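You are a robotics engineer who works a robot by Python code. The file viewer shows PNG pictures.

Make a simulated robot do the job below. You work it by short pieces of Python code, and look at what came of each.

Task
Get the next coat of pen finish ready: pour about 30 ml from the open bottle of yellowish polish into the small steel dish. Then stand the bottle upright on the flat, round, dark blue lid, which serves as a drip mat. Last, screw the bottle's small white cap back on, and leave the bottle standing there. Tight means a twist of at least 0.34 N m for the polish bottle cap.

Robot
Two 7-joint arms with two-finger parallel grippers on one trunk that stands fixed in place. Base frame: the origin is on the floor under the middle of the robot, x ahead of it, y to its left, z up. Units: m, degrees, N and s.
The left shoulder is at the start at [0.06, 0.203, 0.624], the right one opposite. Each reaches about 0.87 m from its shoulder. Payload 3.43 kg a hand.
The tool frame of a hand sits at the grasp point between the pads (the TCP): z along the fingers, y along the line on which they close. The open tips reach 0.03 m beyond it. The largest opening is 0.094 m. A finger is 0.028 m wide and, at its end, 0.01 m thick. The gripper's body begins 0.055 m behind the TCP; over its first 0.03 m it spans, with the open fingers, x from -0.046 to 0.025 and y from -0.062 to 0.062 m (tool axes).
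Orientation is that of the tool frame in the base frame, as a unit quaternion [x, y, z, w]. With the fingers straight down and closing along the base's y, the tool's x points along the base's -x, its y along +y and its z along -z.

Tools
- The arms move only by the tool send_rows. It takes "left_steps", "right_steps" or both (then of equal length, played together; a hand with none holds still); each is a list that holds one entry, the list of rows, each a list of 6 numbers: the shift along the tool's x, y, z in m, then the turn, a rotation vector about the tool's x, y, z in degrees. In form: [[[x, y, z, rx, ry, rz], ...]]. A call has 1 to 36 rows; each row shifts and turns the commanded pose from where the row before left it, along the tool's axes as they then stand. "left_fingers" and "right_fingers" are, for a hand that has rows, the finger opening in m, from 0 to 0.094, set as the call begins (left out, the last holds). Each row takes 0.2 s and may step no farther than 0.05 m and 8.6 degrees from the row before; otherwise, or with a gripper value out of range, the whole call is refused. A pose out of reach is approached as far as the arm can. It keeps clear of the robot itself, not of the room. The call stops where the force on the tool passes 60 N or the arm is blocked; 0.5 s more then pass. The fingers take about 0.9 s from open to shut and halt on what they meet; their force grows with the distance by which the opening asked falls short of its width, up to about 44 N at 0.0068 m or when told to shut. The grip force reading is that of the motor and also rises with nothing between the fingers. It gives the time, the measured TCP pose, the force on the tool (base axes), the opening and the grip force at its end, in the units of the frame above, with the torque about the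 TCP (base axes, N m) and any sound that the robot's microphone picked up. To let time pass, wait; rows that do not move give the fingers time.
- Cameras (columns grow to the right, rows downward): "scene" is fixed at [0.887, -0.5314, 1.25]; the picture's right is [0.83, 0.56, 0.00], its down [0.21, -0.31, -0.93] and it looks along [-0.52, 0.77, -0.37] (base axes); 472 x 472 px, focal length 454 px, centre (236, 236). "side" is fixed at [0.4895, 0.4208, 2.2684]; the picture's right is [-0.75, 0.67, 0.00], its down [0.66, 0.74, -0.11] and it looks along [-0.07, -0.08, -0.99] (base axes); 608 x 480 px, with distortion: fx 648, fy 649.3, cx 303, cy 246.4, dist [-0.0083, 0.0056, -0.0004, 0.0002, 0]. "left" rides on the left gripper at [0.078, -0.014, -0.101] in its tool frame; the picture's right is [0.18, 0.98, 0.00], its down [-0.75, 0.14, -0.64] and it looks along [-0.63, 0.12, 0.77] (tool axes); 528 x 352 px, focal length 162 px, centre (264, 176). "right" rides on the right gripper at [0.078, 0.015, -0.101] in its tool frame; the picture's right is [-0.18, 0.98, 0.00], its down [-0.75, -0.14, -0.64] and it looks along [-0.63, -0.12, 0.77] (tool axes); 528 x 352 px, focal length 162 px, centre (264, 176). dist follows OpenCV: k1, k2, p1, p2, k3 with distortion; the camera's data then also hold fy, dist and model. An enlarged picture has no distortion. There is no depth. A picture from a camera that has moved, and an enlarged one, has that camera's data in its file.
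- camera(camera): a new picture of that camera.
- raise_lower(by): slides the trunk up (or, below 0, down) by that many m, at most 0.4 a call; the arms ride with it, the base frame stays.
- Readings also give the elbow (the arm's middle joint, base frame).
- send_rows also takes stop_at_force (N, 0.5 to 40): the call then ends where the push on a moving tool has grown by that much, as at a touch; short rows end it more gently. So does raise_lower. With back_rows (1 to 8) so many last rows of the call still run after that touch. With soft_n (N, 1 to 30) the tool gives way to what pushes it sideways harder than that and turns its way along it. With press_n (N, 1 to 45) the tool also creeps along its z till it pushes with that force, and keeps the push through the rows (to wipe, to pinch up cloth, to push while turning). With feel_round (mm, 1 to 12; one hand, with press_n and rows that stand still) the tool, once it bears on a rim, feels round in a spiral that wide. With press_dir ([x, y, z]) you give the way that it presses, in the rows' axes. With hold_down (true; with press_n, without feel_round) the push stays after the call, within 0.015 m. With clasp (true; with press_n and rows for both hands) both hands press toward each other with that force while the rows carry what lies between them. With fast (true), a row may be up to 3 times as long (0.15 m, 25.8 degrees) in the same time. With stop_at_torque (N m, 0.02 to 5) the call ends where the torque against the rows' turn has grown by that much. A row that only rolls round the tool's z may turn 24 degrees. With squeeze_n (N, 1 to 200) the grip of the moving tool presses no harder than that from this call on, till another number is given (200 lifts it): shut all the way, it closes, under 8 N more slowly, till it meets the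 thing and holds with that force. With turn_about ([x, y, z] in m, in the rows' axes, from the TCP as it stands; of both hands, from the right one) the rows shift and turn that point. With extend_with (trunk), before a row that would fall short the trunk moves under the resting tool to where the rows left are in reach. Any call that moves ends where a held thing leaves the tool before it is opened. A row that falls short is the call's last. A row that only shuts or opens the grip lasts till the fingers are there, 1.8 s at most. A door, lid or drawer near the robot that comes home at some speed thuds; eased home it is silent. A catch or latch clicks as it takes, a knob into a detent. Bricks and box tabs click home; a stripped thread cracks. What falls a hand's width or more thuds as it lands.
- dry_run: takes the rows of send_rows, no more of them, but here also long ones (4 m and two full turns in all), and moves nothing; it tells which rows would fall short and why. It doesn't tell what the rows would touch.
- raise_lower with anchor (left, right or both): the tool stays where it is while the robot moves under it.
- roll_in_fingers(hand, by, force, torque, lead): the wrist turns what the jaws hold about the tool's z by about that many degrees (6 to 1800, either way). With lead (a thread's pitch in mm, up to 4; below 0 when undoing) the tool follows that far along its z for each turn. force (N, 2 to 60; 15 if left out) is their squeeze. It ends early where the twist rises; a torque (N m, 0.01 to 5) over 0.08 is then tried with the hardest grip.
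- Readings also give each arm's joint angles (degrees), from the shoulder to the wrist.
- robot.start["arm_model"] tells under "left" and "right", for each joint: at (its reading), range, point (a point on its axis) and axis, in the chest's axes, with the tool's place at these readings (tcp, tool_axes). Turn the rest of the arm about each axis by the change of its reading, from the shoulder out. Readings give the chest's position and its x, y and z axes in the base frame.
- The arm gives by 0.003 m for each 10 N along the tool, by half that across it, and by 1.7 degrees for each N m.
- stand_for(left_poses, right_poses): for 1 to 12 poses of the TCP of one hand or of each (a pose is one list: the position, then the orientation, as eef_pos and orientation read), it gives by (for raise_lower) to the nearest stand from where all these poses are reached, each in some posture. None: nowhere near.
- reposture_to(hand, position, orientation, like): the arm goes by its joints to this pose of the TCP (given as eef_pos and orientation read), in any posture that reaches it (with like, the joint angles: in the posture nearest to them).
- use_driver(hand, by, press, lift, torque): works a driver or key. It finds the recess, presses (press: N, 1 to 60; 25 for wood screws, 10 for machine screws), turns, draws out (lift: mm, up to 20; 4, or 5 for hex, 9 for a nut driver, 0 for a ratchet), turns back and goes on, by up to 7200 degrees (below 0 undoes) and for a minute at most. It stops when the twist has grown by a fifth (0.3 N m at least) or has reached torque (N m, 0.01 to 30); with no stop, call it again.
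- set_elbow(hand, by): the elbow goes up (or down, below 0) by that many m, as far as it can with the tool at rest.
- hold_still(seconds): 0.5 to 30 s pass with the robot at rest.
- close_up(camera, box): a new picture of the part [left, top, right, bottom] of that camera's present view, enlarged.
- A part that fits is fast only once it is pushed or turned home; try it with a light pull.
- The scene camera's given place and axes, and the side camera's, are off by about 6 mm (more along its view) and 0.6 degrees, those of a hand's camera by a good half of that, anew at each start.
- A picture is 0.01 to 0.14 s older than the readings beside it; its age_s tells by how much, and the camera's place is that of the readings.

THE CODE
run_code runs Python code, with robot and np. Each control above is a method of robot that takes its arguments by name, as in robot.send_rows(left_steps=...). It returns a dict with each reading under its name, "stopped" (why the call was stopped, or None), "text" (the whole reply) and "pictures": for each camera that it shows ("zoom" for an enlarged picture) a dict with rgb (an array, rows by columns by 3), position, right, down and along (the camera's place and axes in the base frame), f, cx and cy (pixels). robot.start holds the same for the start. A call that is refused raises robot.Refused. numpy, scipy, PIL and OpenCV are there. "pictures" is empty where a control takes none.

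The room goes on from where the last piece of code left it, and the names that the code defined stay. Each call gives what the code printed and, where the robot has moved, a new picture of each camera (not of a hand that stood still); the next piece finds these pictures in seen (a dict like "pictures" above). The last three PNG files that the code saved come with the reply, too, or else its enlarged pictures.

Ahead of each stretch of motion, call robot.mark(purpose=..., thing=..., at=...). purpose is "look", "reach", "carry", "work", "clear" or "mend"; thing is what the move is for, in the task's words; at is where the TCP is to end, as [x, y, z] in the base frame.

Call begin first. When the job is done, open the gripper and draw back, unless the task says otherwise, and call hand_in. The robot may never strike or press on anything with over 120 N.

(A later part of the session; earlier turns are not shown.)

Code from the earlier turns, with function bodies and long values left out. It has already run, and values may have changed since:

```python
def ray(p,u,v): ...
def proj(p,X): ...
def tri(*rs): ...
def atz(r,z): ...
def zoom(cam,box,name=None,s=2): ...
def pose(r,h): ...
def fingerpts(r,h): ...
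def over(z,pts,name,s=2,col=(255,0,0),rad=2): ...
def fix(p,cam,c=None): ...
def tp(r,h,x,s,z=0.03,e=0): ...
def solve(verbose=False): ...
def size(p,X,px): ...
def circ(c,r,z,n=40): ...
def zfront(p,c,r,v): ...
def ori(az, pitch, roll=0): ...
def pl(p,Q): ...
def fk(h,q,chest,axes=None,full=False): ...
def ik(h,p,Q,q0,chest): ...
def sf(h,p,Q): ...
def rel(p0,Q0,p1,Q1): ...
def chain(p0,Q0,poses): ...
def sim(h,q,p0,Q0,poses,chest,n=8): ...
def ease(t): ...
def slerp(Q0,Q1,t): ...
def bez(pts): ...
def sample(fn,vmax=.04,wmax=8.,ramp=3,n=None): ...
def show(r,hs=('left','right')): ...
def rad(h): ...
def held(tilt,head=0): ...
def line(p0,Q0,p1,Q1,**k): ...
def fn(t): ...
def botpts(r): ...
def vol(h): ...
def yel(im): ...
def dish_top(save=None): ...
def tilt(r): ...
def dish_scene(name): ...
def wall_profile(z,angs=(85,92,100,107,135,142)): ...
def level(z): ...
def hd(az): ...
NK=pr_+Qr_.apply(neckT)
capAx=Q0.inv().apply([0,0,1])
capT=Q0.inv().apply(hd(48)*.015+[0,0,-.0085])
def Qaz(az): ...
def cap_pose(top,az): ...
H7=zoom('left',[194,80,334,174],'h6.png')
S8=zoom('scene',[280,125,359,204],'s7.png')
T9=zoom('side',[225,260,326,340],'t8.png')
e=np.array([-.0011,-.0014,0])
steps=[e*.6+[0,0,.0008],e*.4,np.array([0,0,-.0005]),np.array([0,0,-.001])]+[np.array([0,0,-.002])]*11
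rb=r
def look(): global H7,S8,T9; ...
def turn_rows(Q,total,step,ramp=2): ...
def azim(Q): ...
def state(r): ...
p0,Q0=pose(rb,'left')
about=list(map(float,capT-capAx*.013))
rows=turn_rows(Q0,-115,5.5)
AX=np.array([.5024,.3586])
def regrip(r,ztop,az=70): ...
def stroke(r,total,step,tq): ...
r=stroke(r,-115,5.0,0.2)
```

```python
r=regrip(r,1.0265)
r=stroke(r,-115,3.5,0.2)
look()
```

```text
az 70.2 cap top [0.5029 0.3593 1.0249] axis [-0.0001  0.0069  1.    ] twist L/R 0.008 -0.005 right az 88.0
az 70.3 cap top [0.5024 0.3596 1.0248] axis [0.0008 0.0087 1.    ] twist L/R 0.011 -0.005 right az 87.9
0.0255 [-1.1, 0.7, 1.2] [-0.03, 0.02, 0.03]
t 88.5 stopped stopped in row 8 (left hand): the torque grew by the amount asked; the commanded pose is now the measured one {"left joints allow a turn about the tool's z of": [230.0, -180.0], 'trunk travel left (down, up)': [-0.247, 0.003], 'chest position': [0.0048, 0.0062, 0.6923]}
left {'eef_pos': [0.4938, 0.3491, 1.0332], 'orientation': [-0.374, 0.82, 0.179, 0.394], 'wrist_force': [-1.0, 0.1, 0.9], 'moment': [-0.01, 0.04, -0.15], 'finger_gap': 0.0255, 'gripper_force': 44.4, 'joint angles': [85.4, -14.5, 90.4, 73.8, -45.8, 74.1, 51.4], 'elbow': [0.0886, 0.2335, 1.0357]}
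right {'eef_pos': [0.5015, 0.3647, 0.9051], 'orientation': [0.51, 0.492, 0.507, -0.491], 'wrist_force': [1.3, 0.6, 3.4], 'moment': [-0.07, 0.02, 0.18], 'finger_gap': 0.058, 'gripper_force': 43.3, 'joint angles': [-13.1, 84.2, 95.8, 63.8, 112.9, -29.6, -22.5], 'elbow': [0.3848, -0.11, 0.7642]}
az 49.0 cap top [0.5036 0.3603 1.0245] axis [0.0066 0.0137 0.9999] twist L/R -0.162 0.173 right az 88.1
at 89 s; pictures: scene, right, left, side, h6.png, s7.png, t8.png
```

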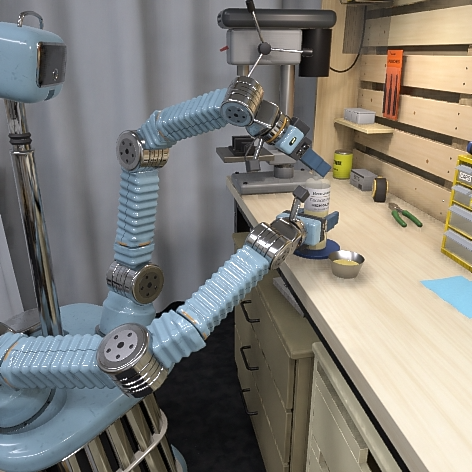

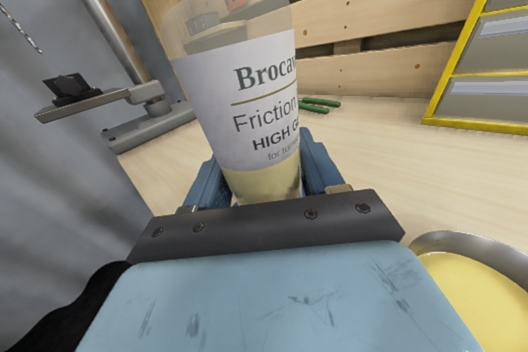

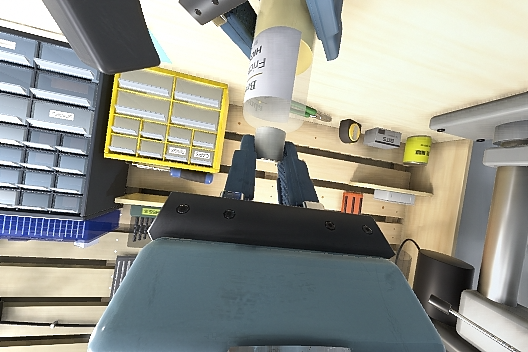

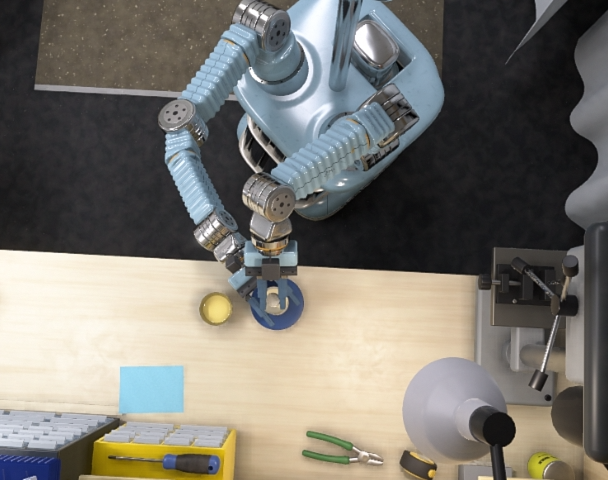

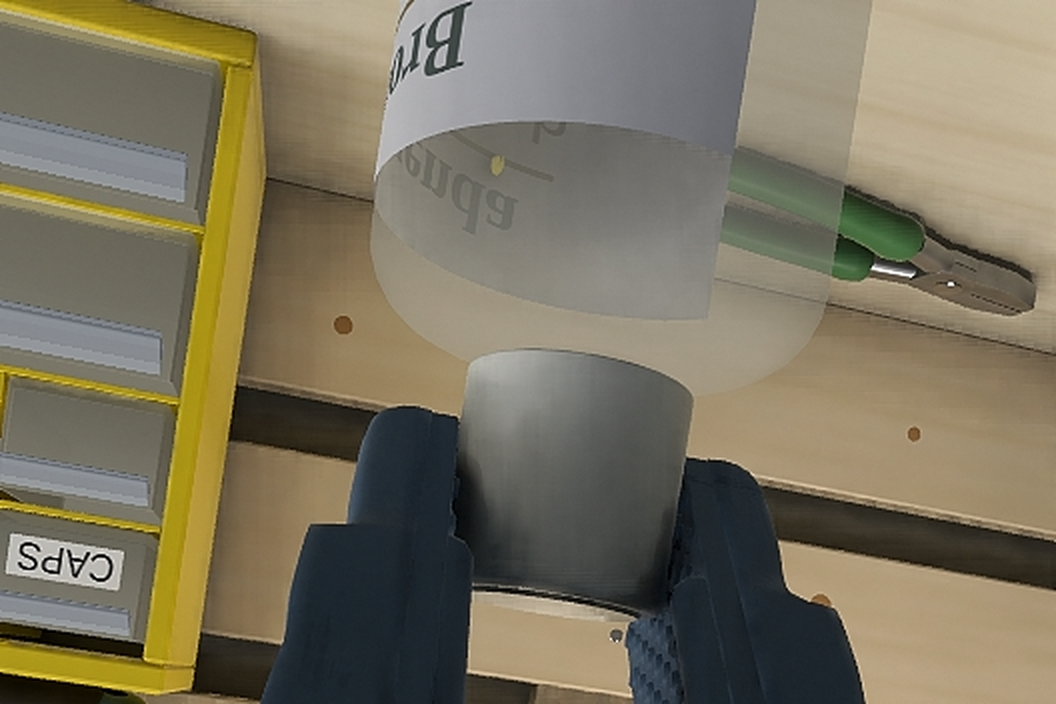

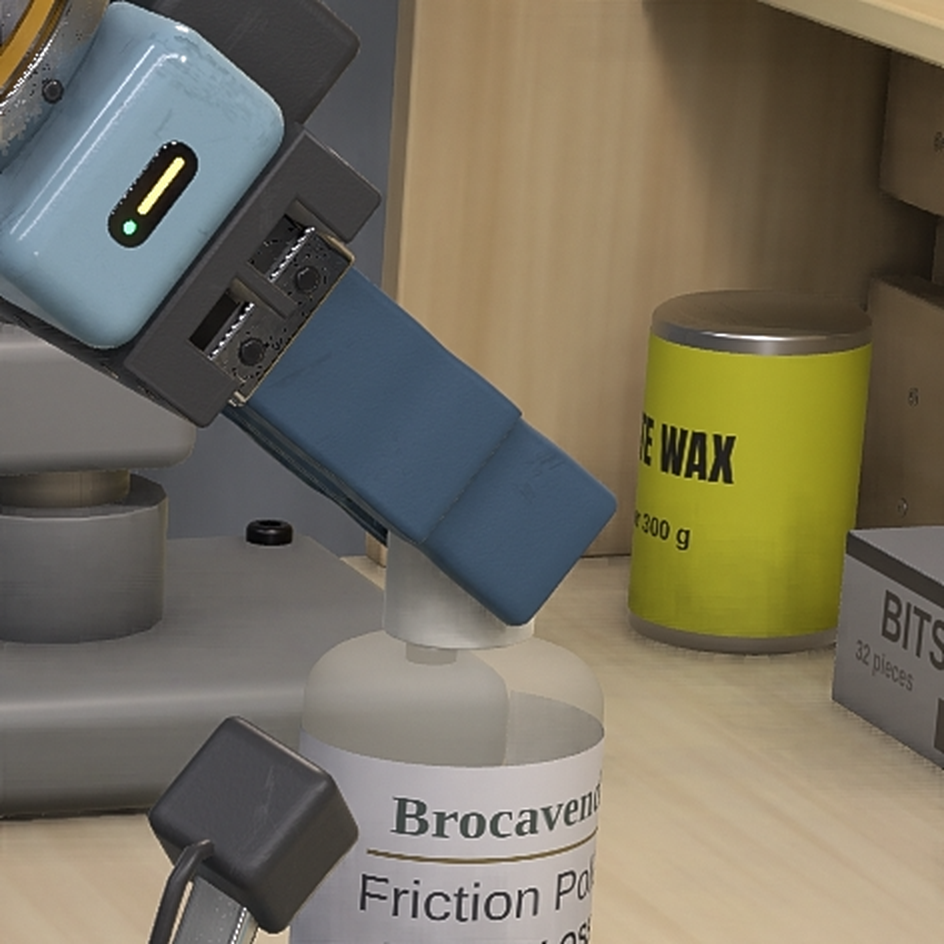

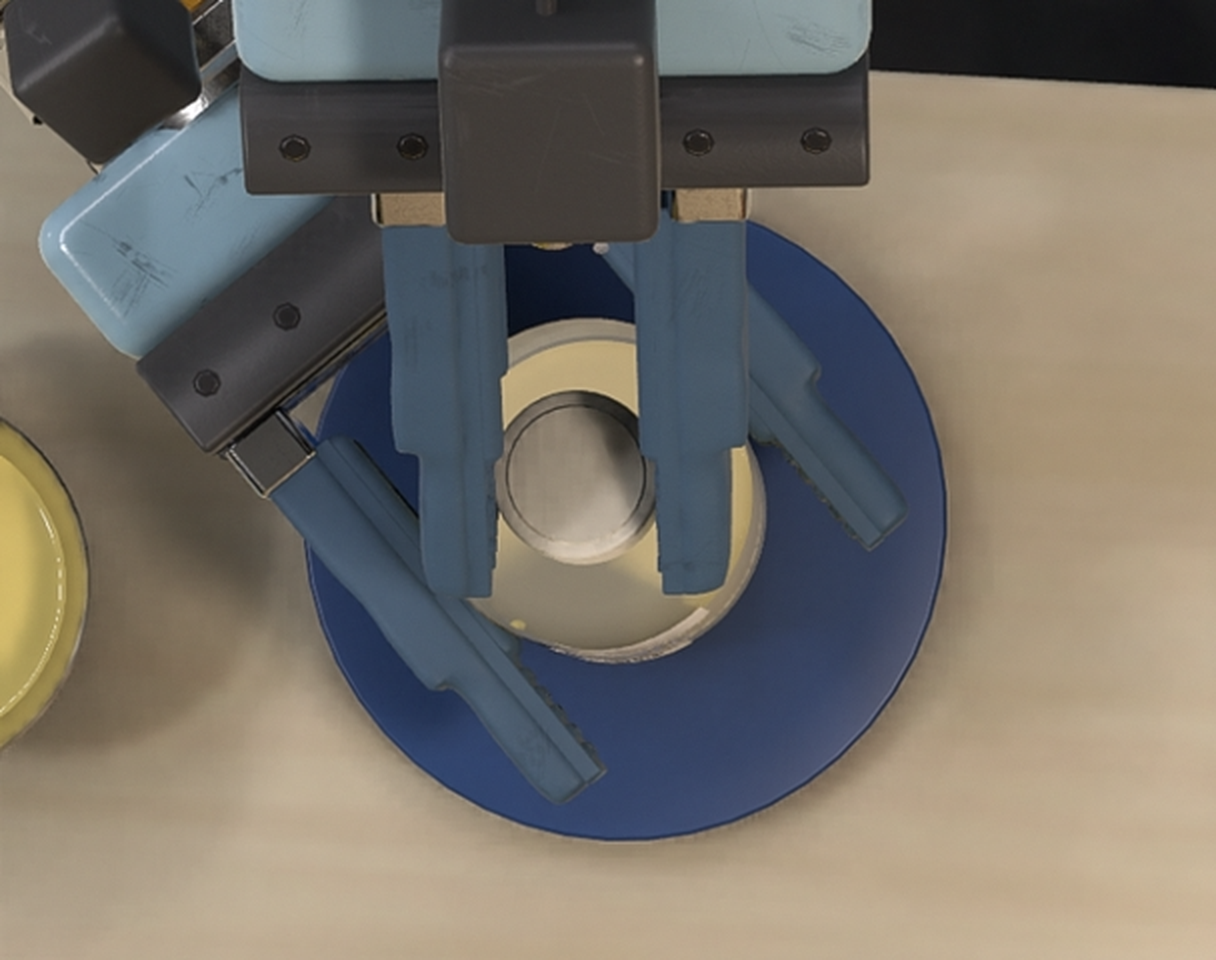

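```python
def twist(r):
    p,Q=pose(r,'left');c=p+Q.apply(capT);pr,Qr=pose(r,'right')
    return (np.array(r['left_moment'])+np.cross(p-c,r['left_wrist_force']))[2],-(np.array(r['right_moment'])+np.cross(pr-c,r['right_wrist_force']))[2]
p0,Q0=pose(r,'left');up=Q0.inv().apply([0,0,1])
robot.mark(purpose='work',thing='tighten the small white cap',at=[float(v) for v in cap_pose(p0+Q0.apply(capT),35)[0]])
inc=4.0;tw=twist(r)[0]
for i in range(8):
    r=robot.send_rows(left_steps=[[[0,0,0]+list(map(float,-up*inc/4))]*4],turn_about=about,stop_at_torque=float(max(.2,.62-tw)))
    a,b=twist(r);tw=a;print(round(azim(pose(r,'left')[1]),1),round(a,3),round(b,3),r['left_wrist_force'],r['stopped'],[ (k,v) for k,v in r.items() if 'sound' in k or 'hear' in k])
    if r['stopped'] or (a+b)/2>=.44: break
    inc=4.0 if tw<.3 else 2.5
show(r);look()
```

```text
45.3 0.351 0.331 [2.4, 0.4, -0.3] None []
43.1 0.423 0.377 [2.9, 0.6, 0.1] None []
40.9 0.423 0.436 [2.1, -0.2, 2.0] None []
38.1 0.526 0.454 [2.8, 0.0, 2.4] None []
t 92.9 stopped None {"left joints allow a turn about the tool's z of": [220.0, -190.0], 'trunk travel left (down, up)': [-0.247, 0.003], 'chest position': [0.0046, 0.0061, 0.6923]}
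left {'eef_pos': [0.4902, 0.3508, 1.0334], 'orientation': [-0.298, 0.849, 0.14, 0.412], 'wrist_force': [2.8, 0.0, 2.4], 'moment': [-0.08, -0.07, 0.5], 'finger_gap': 0.0255, 'gripper_force': 43.9, 'joint angles': [63.5, -11.1, 71.2, 77.9, -45.0, 68.7, 44.2], 'elbow': [0.0673, 0.2575, 1.0318]}
right {'eef_pos': [0.5014, 0.3647, 0.9052], 'orientation': [0.513, 0.491, 0.513, -0.483], 'wrist_force': [-3.3, -0.9, 2.9], 'moment': [-0.18, -0.15, -0.47], 'finger_gap': 0.058, 'gripper_force': 43.3, 'joint angles': [-12.8, 83.3, 94.3, 64.7, 111.6, -28.1, -20.3], 'elbow': [0.3894, -0.1132, 0.77]}
at 93 s; pictures: scene, right, left, side, h6.png, s7.png, t8.png
```

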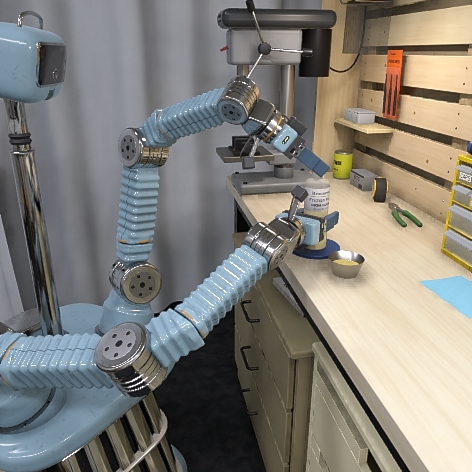

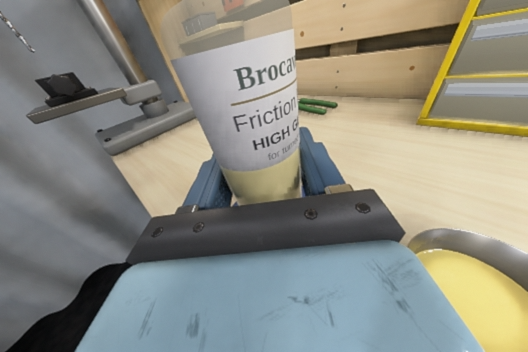

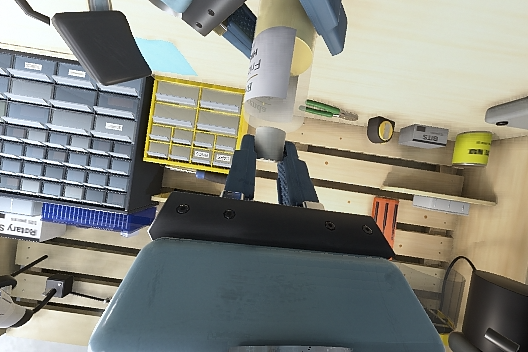

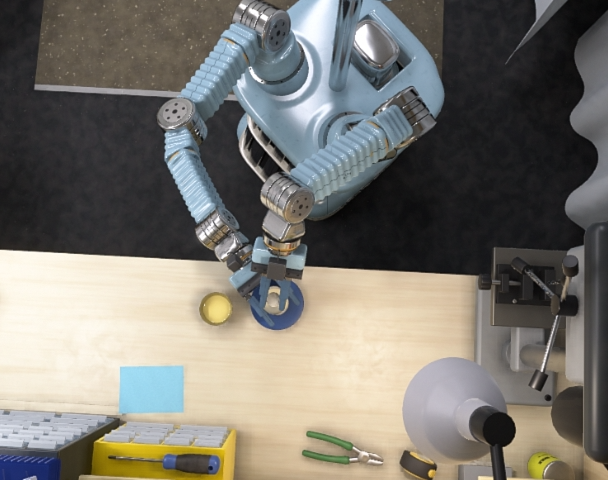

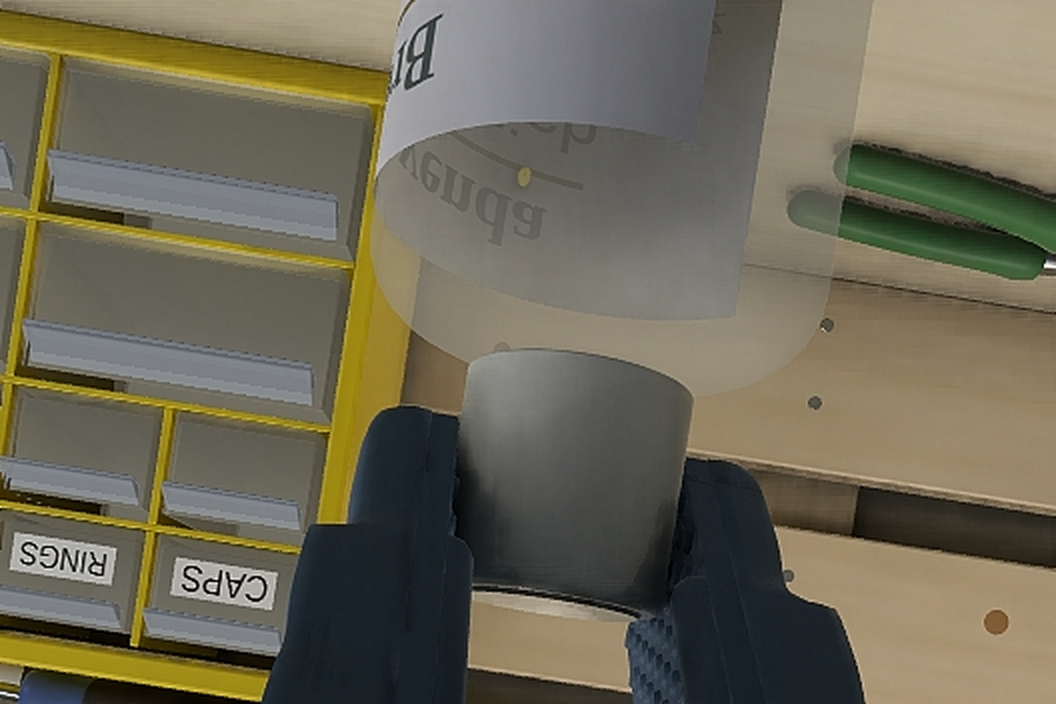

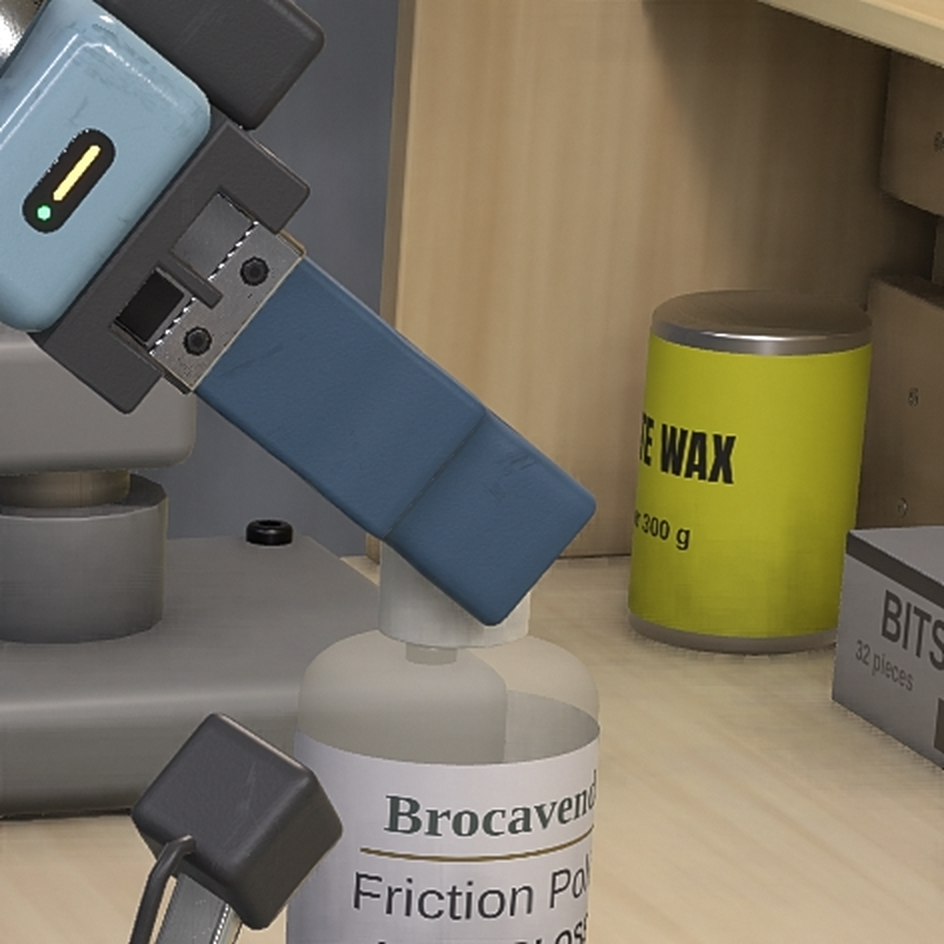

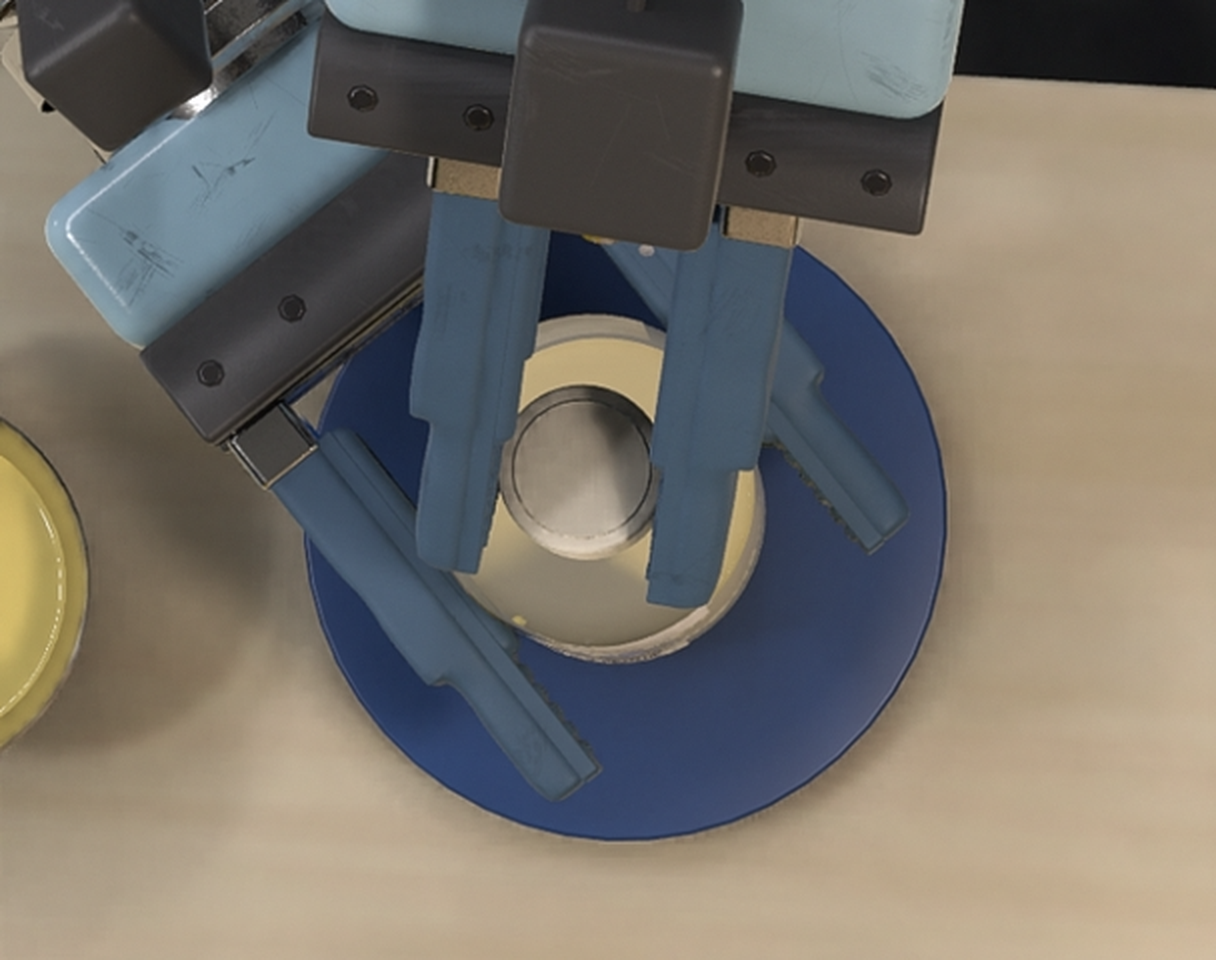

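```python
pl0,Ql0=pose(r,'left');pl1=pl0-hd(38)*.10+[0,0,.04]
robot.mark(purpose='clear',thing='small white cap',at=[float(v) for v in pl1])
r=robot.send_rows(left_steps=[[[0]*6]],left_fingers=0.05)
pl0,Ql0=pose(r,'left');pr0,Qr0=pose(r,'right');pr1=pr0-hd(88)*.125+[0,0,.015]
bz=bez([pl0,pl0-Ql0.apply([0,0,.055]),pl1])
lr=chain(pl0,Ql0,sample(lambda t:(bz(t),Ql0),n=10,ramp=3))
rr_=[[0]*6]*3+chain(pr0,Qr0,line(pr0,Qr0,pr1,Qr0,n=8,ramp=3))
lr+=[[0]*6]
d=robot.dry_run(left_steps=[lr],right_steps=[rr_]);print(d['text'])
assert d['text'].startswith('every row')
robot.mark(purpose='clear',thing='bottle of polish',at=[float(v) for v in pr1])
r=robot.send_rows(left_steps=[lr],right_steps=[rr_],right_fingers=0.088);show(r)
zoom('scene',[262,150,402,290],'f1.png');zoom('side',[185,250,337,370],'f2.png');print(level(dish_scene('f3.png')))
```

```text
every row is in reach
t 96.0 stopped None {"left joints allow a turn about the tool's z of": [220.0, -190.0], "right joints allow a turn about the tool's z of": [220.0, -160.0], 'trunk travel left (down, up)': [-0.247, 0.003], 'chest position': [0.0047, 0.0059, 0.6923]}
left {'eef_pos': [0.4104, 0.2889, 1.0748], 'orientation': [-0.29, 0.852, 0.142, 0.412], 'wrist_force': [-0.4, -1.1, 0.4], 'moment': [-0.02, -0.02, 0.01], 'finger_gap': 0.0496, 'gripper_force': 0.2, 'joint angles': [49.3, -22.9, 58.1, 79.0, -34.9, 75.8, 39.8], 'elbow': [0.0082, 0.2129, 1.0343]}
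right {'eef_pos': [0.4968, 0.2396, 0.9199], 'orientation': [0.51, 0.491, 0.511, -0.487], 'wrist_force': [-0.4, -0.3, -0.4], 'moment': [-0.01, 0.01, 0.02], 'finger_gap': 0.0879, 'gripper_force': 0.1, 'joint angles': [6.8, 78.0, 99.0, 85.6, 114.2, -30.3, -14.9], 'elbow': [0.3965, -0.2325, 0.7644]}
34.319727145762506
at 96 s; pictures: scene, right, left, side, f1.png, f2.png, f3.png
```

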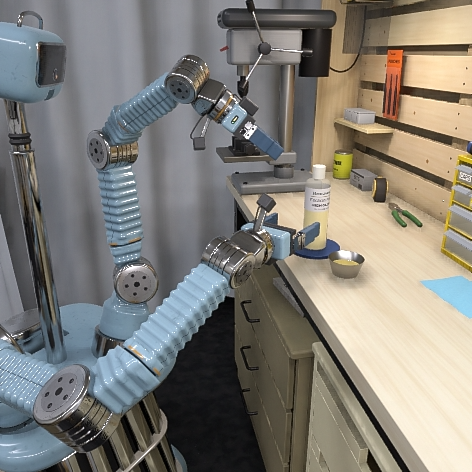

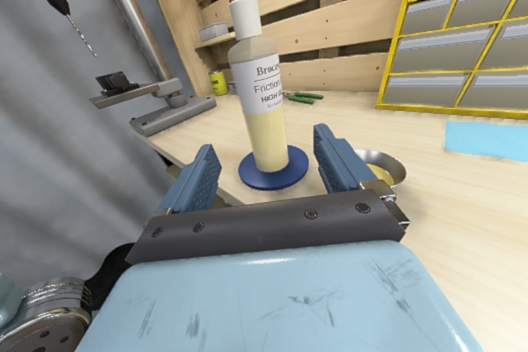

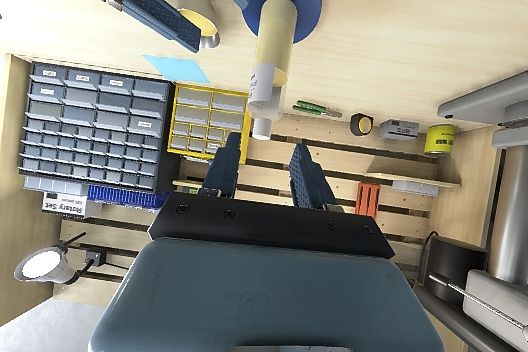

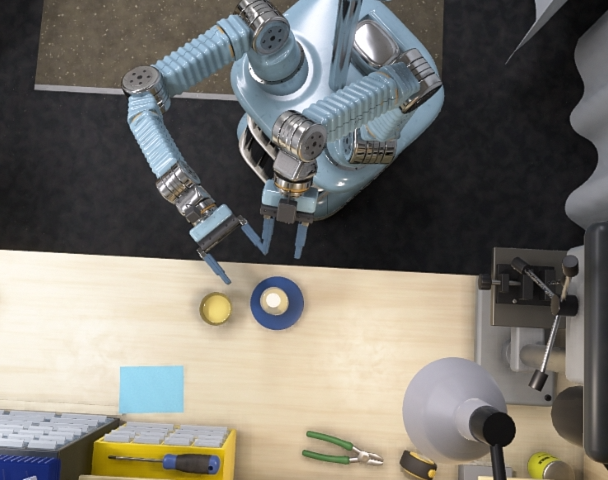

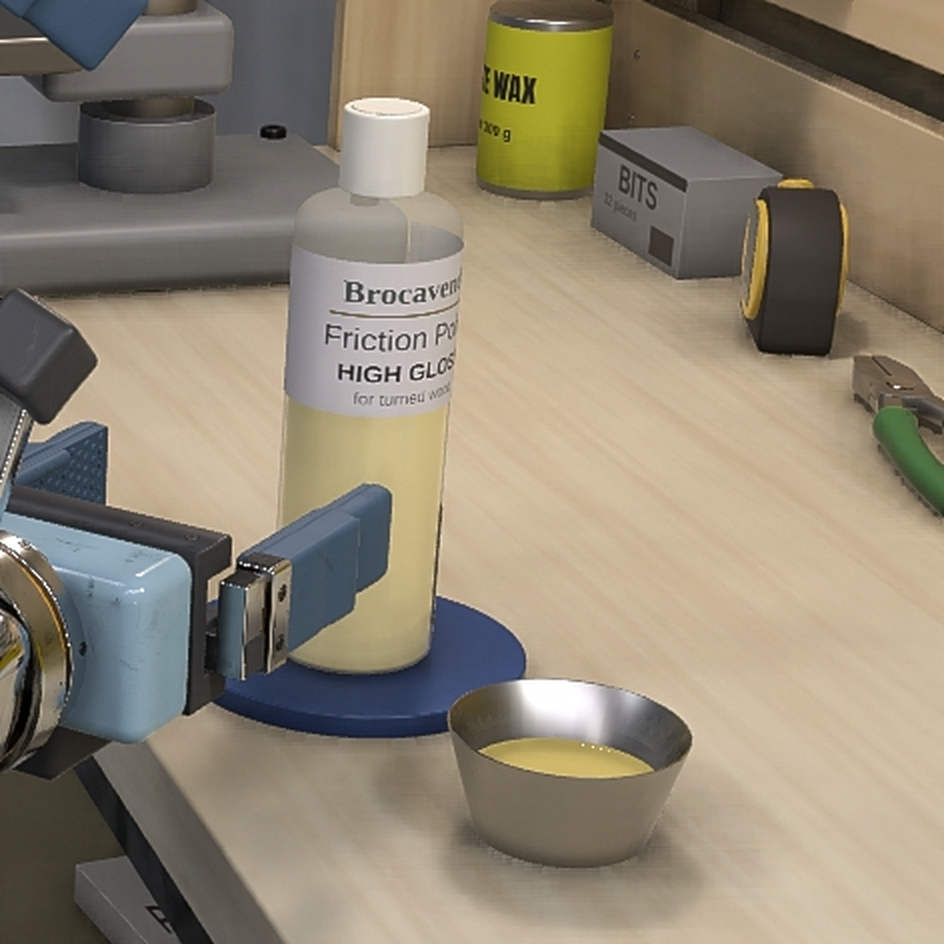

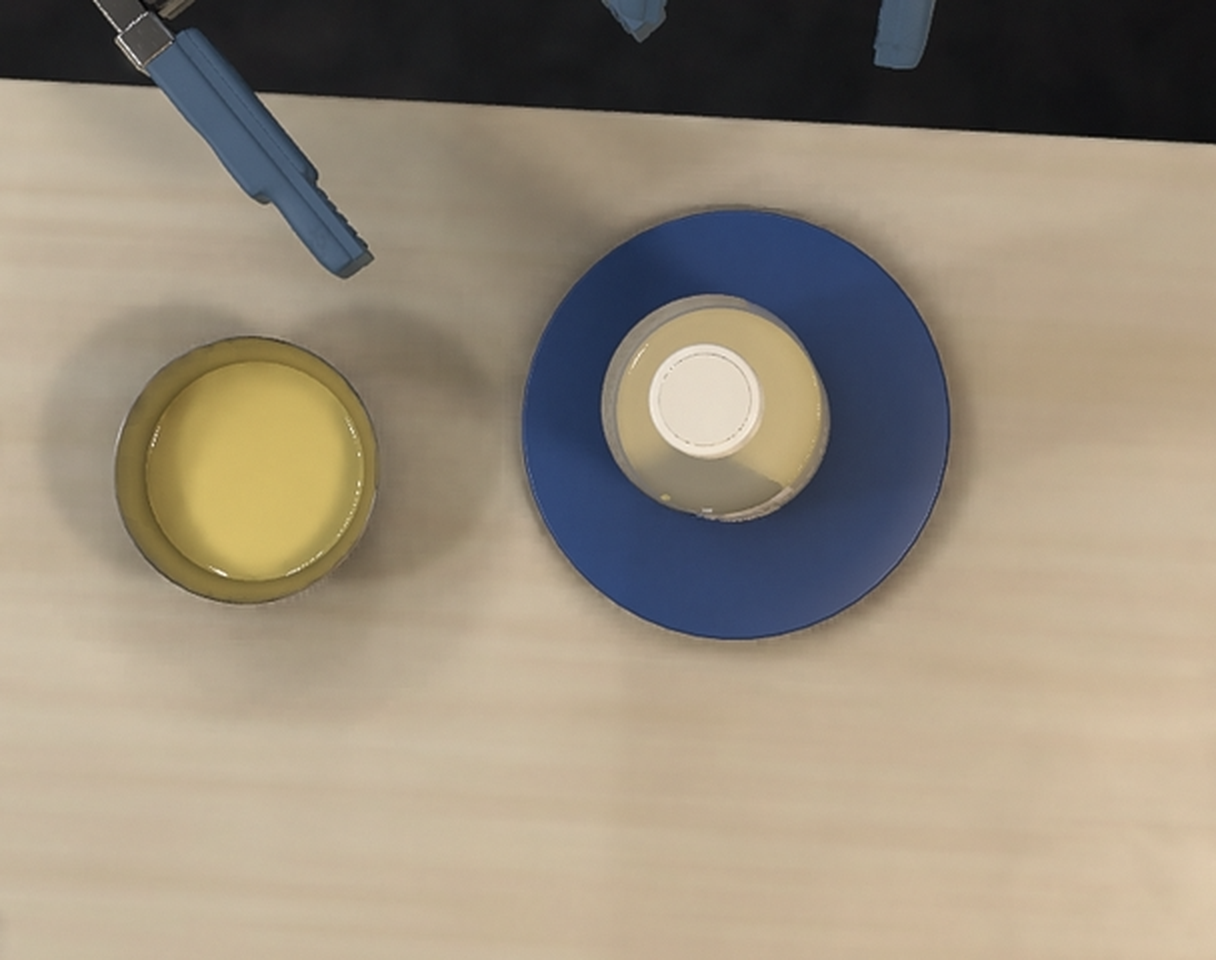

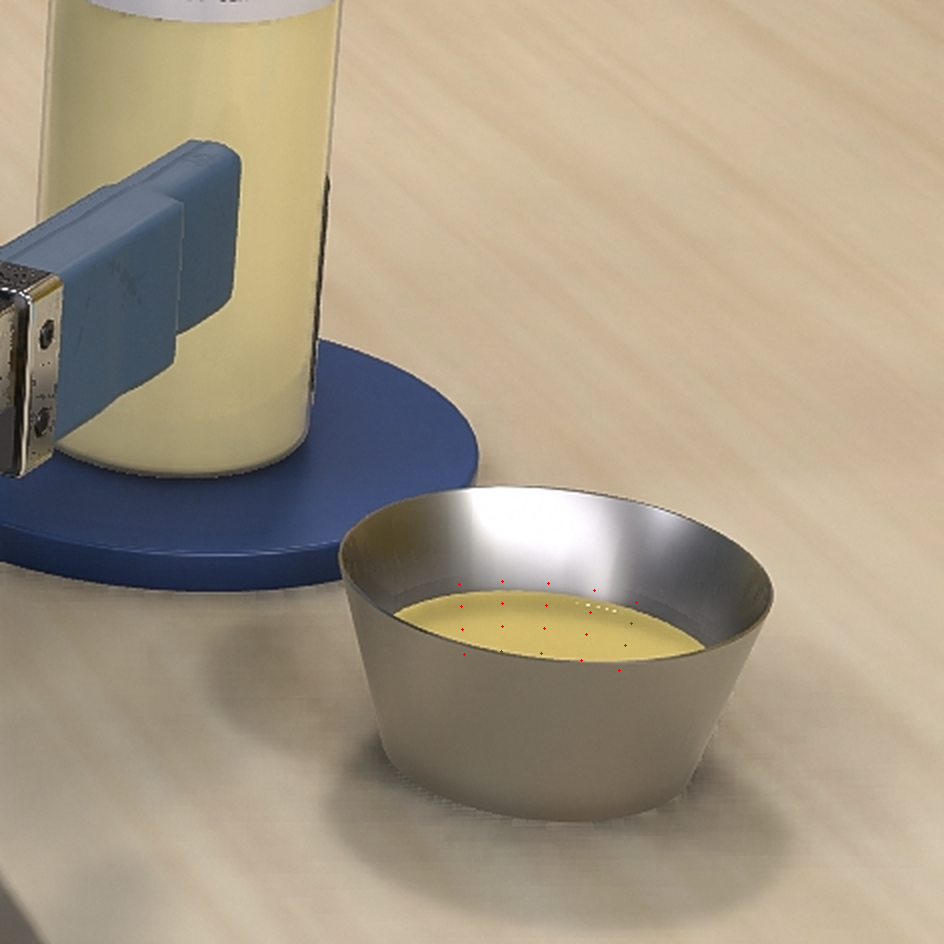

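Request:
hand_in()

```text
Handed in.
```

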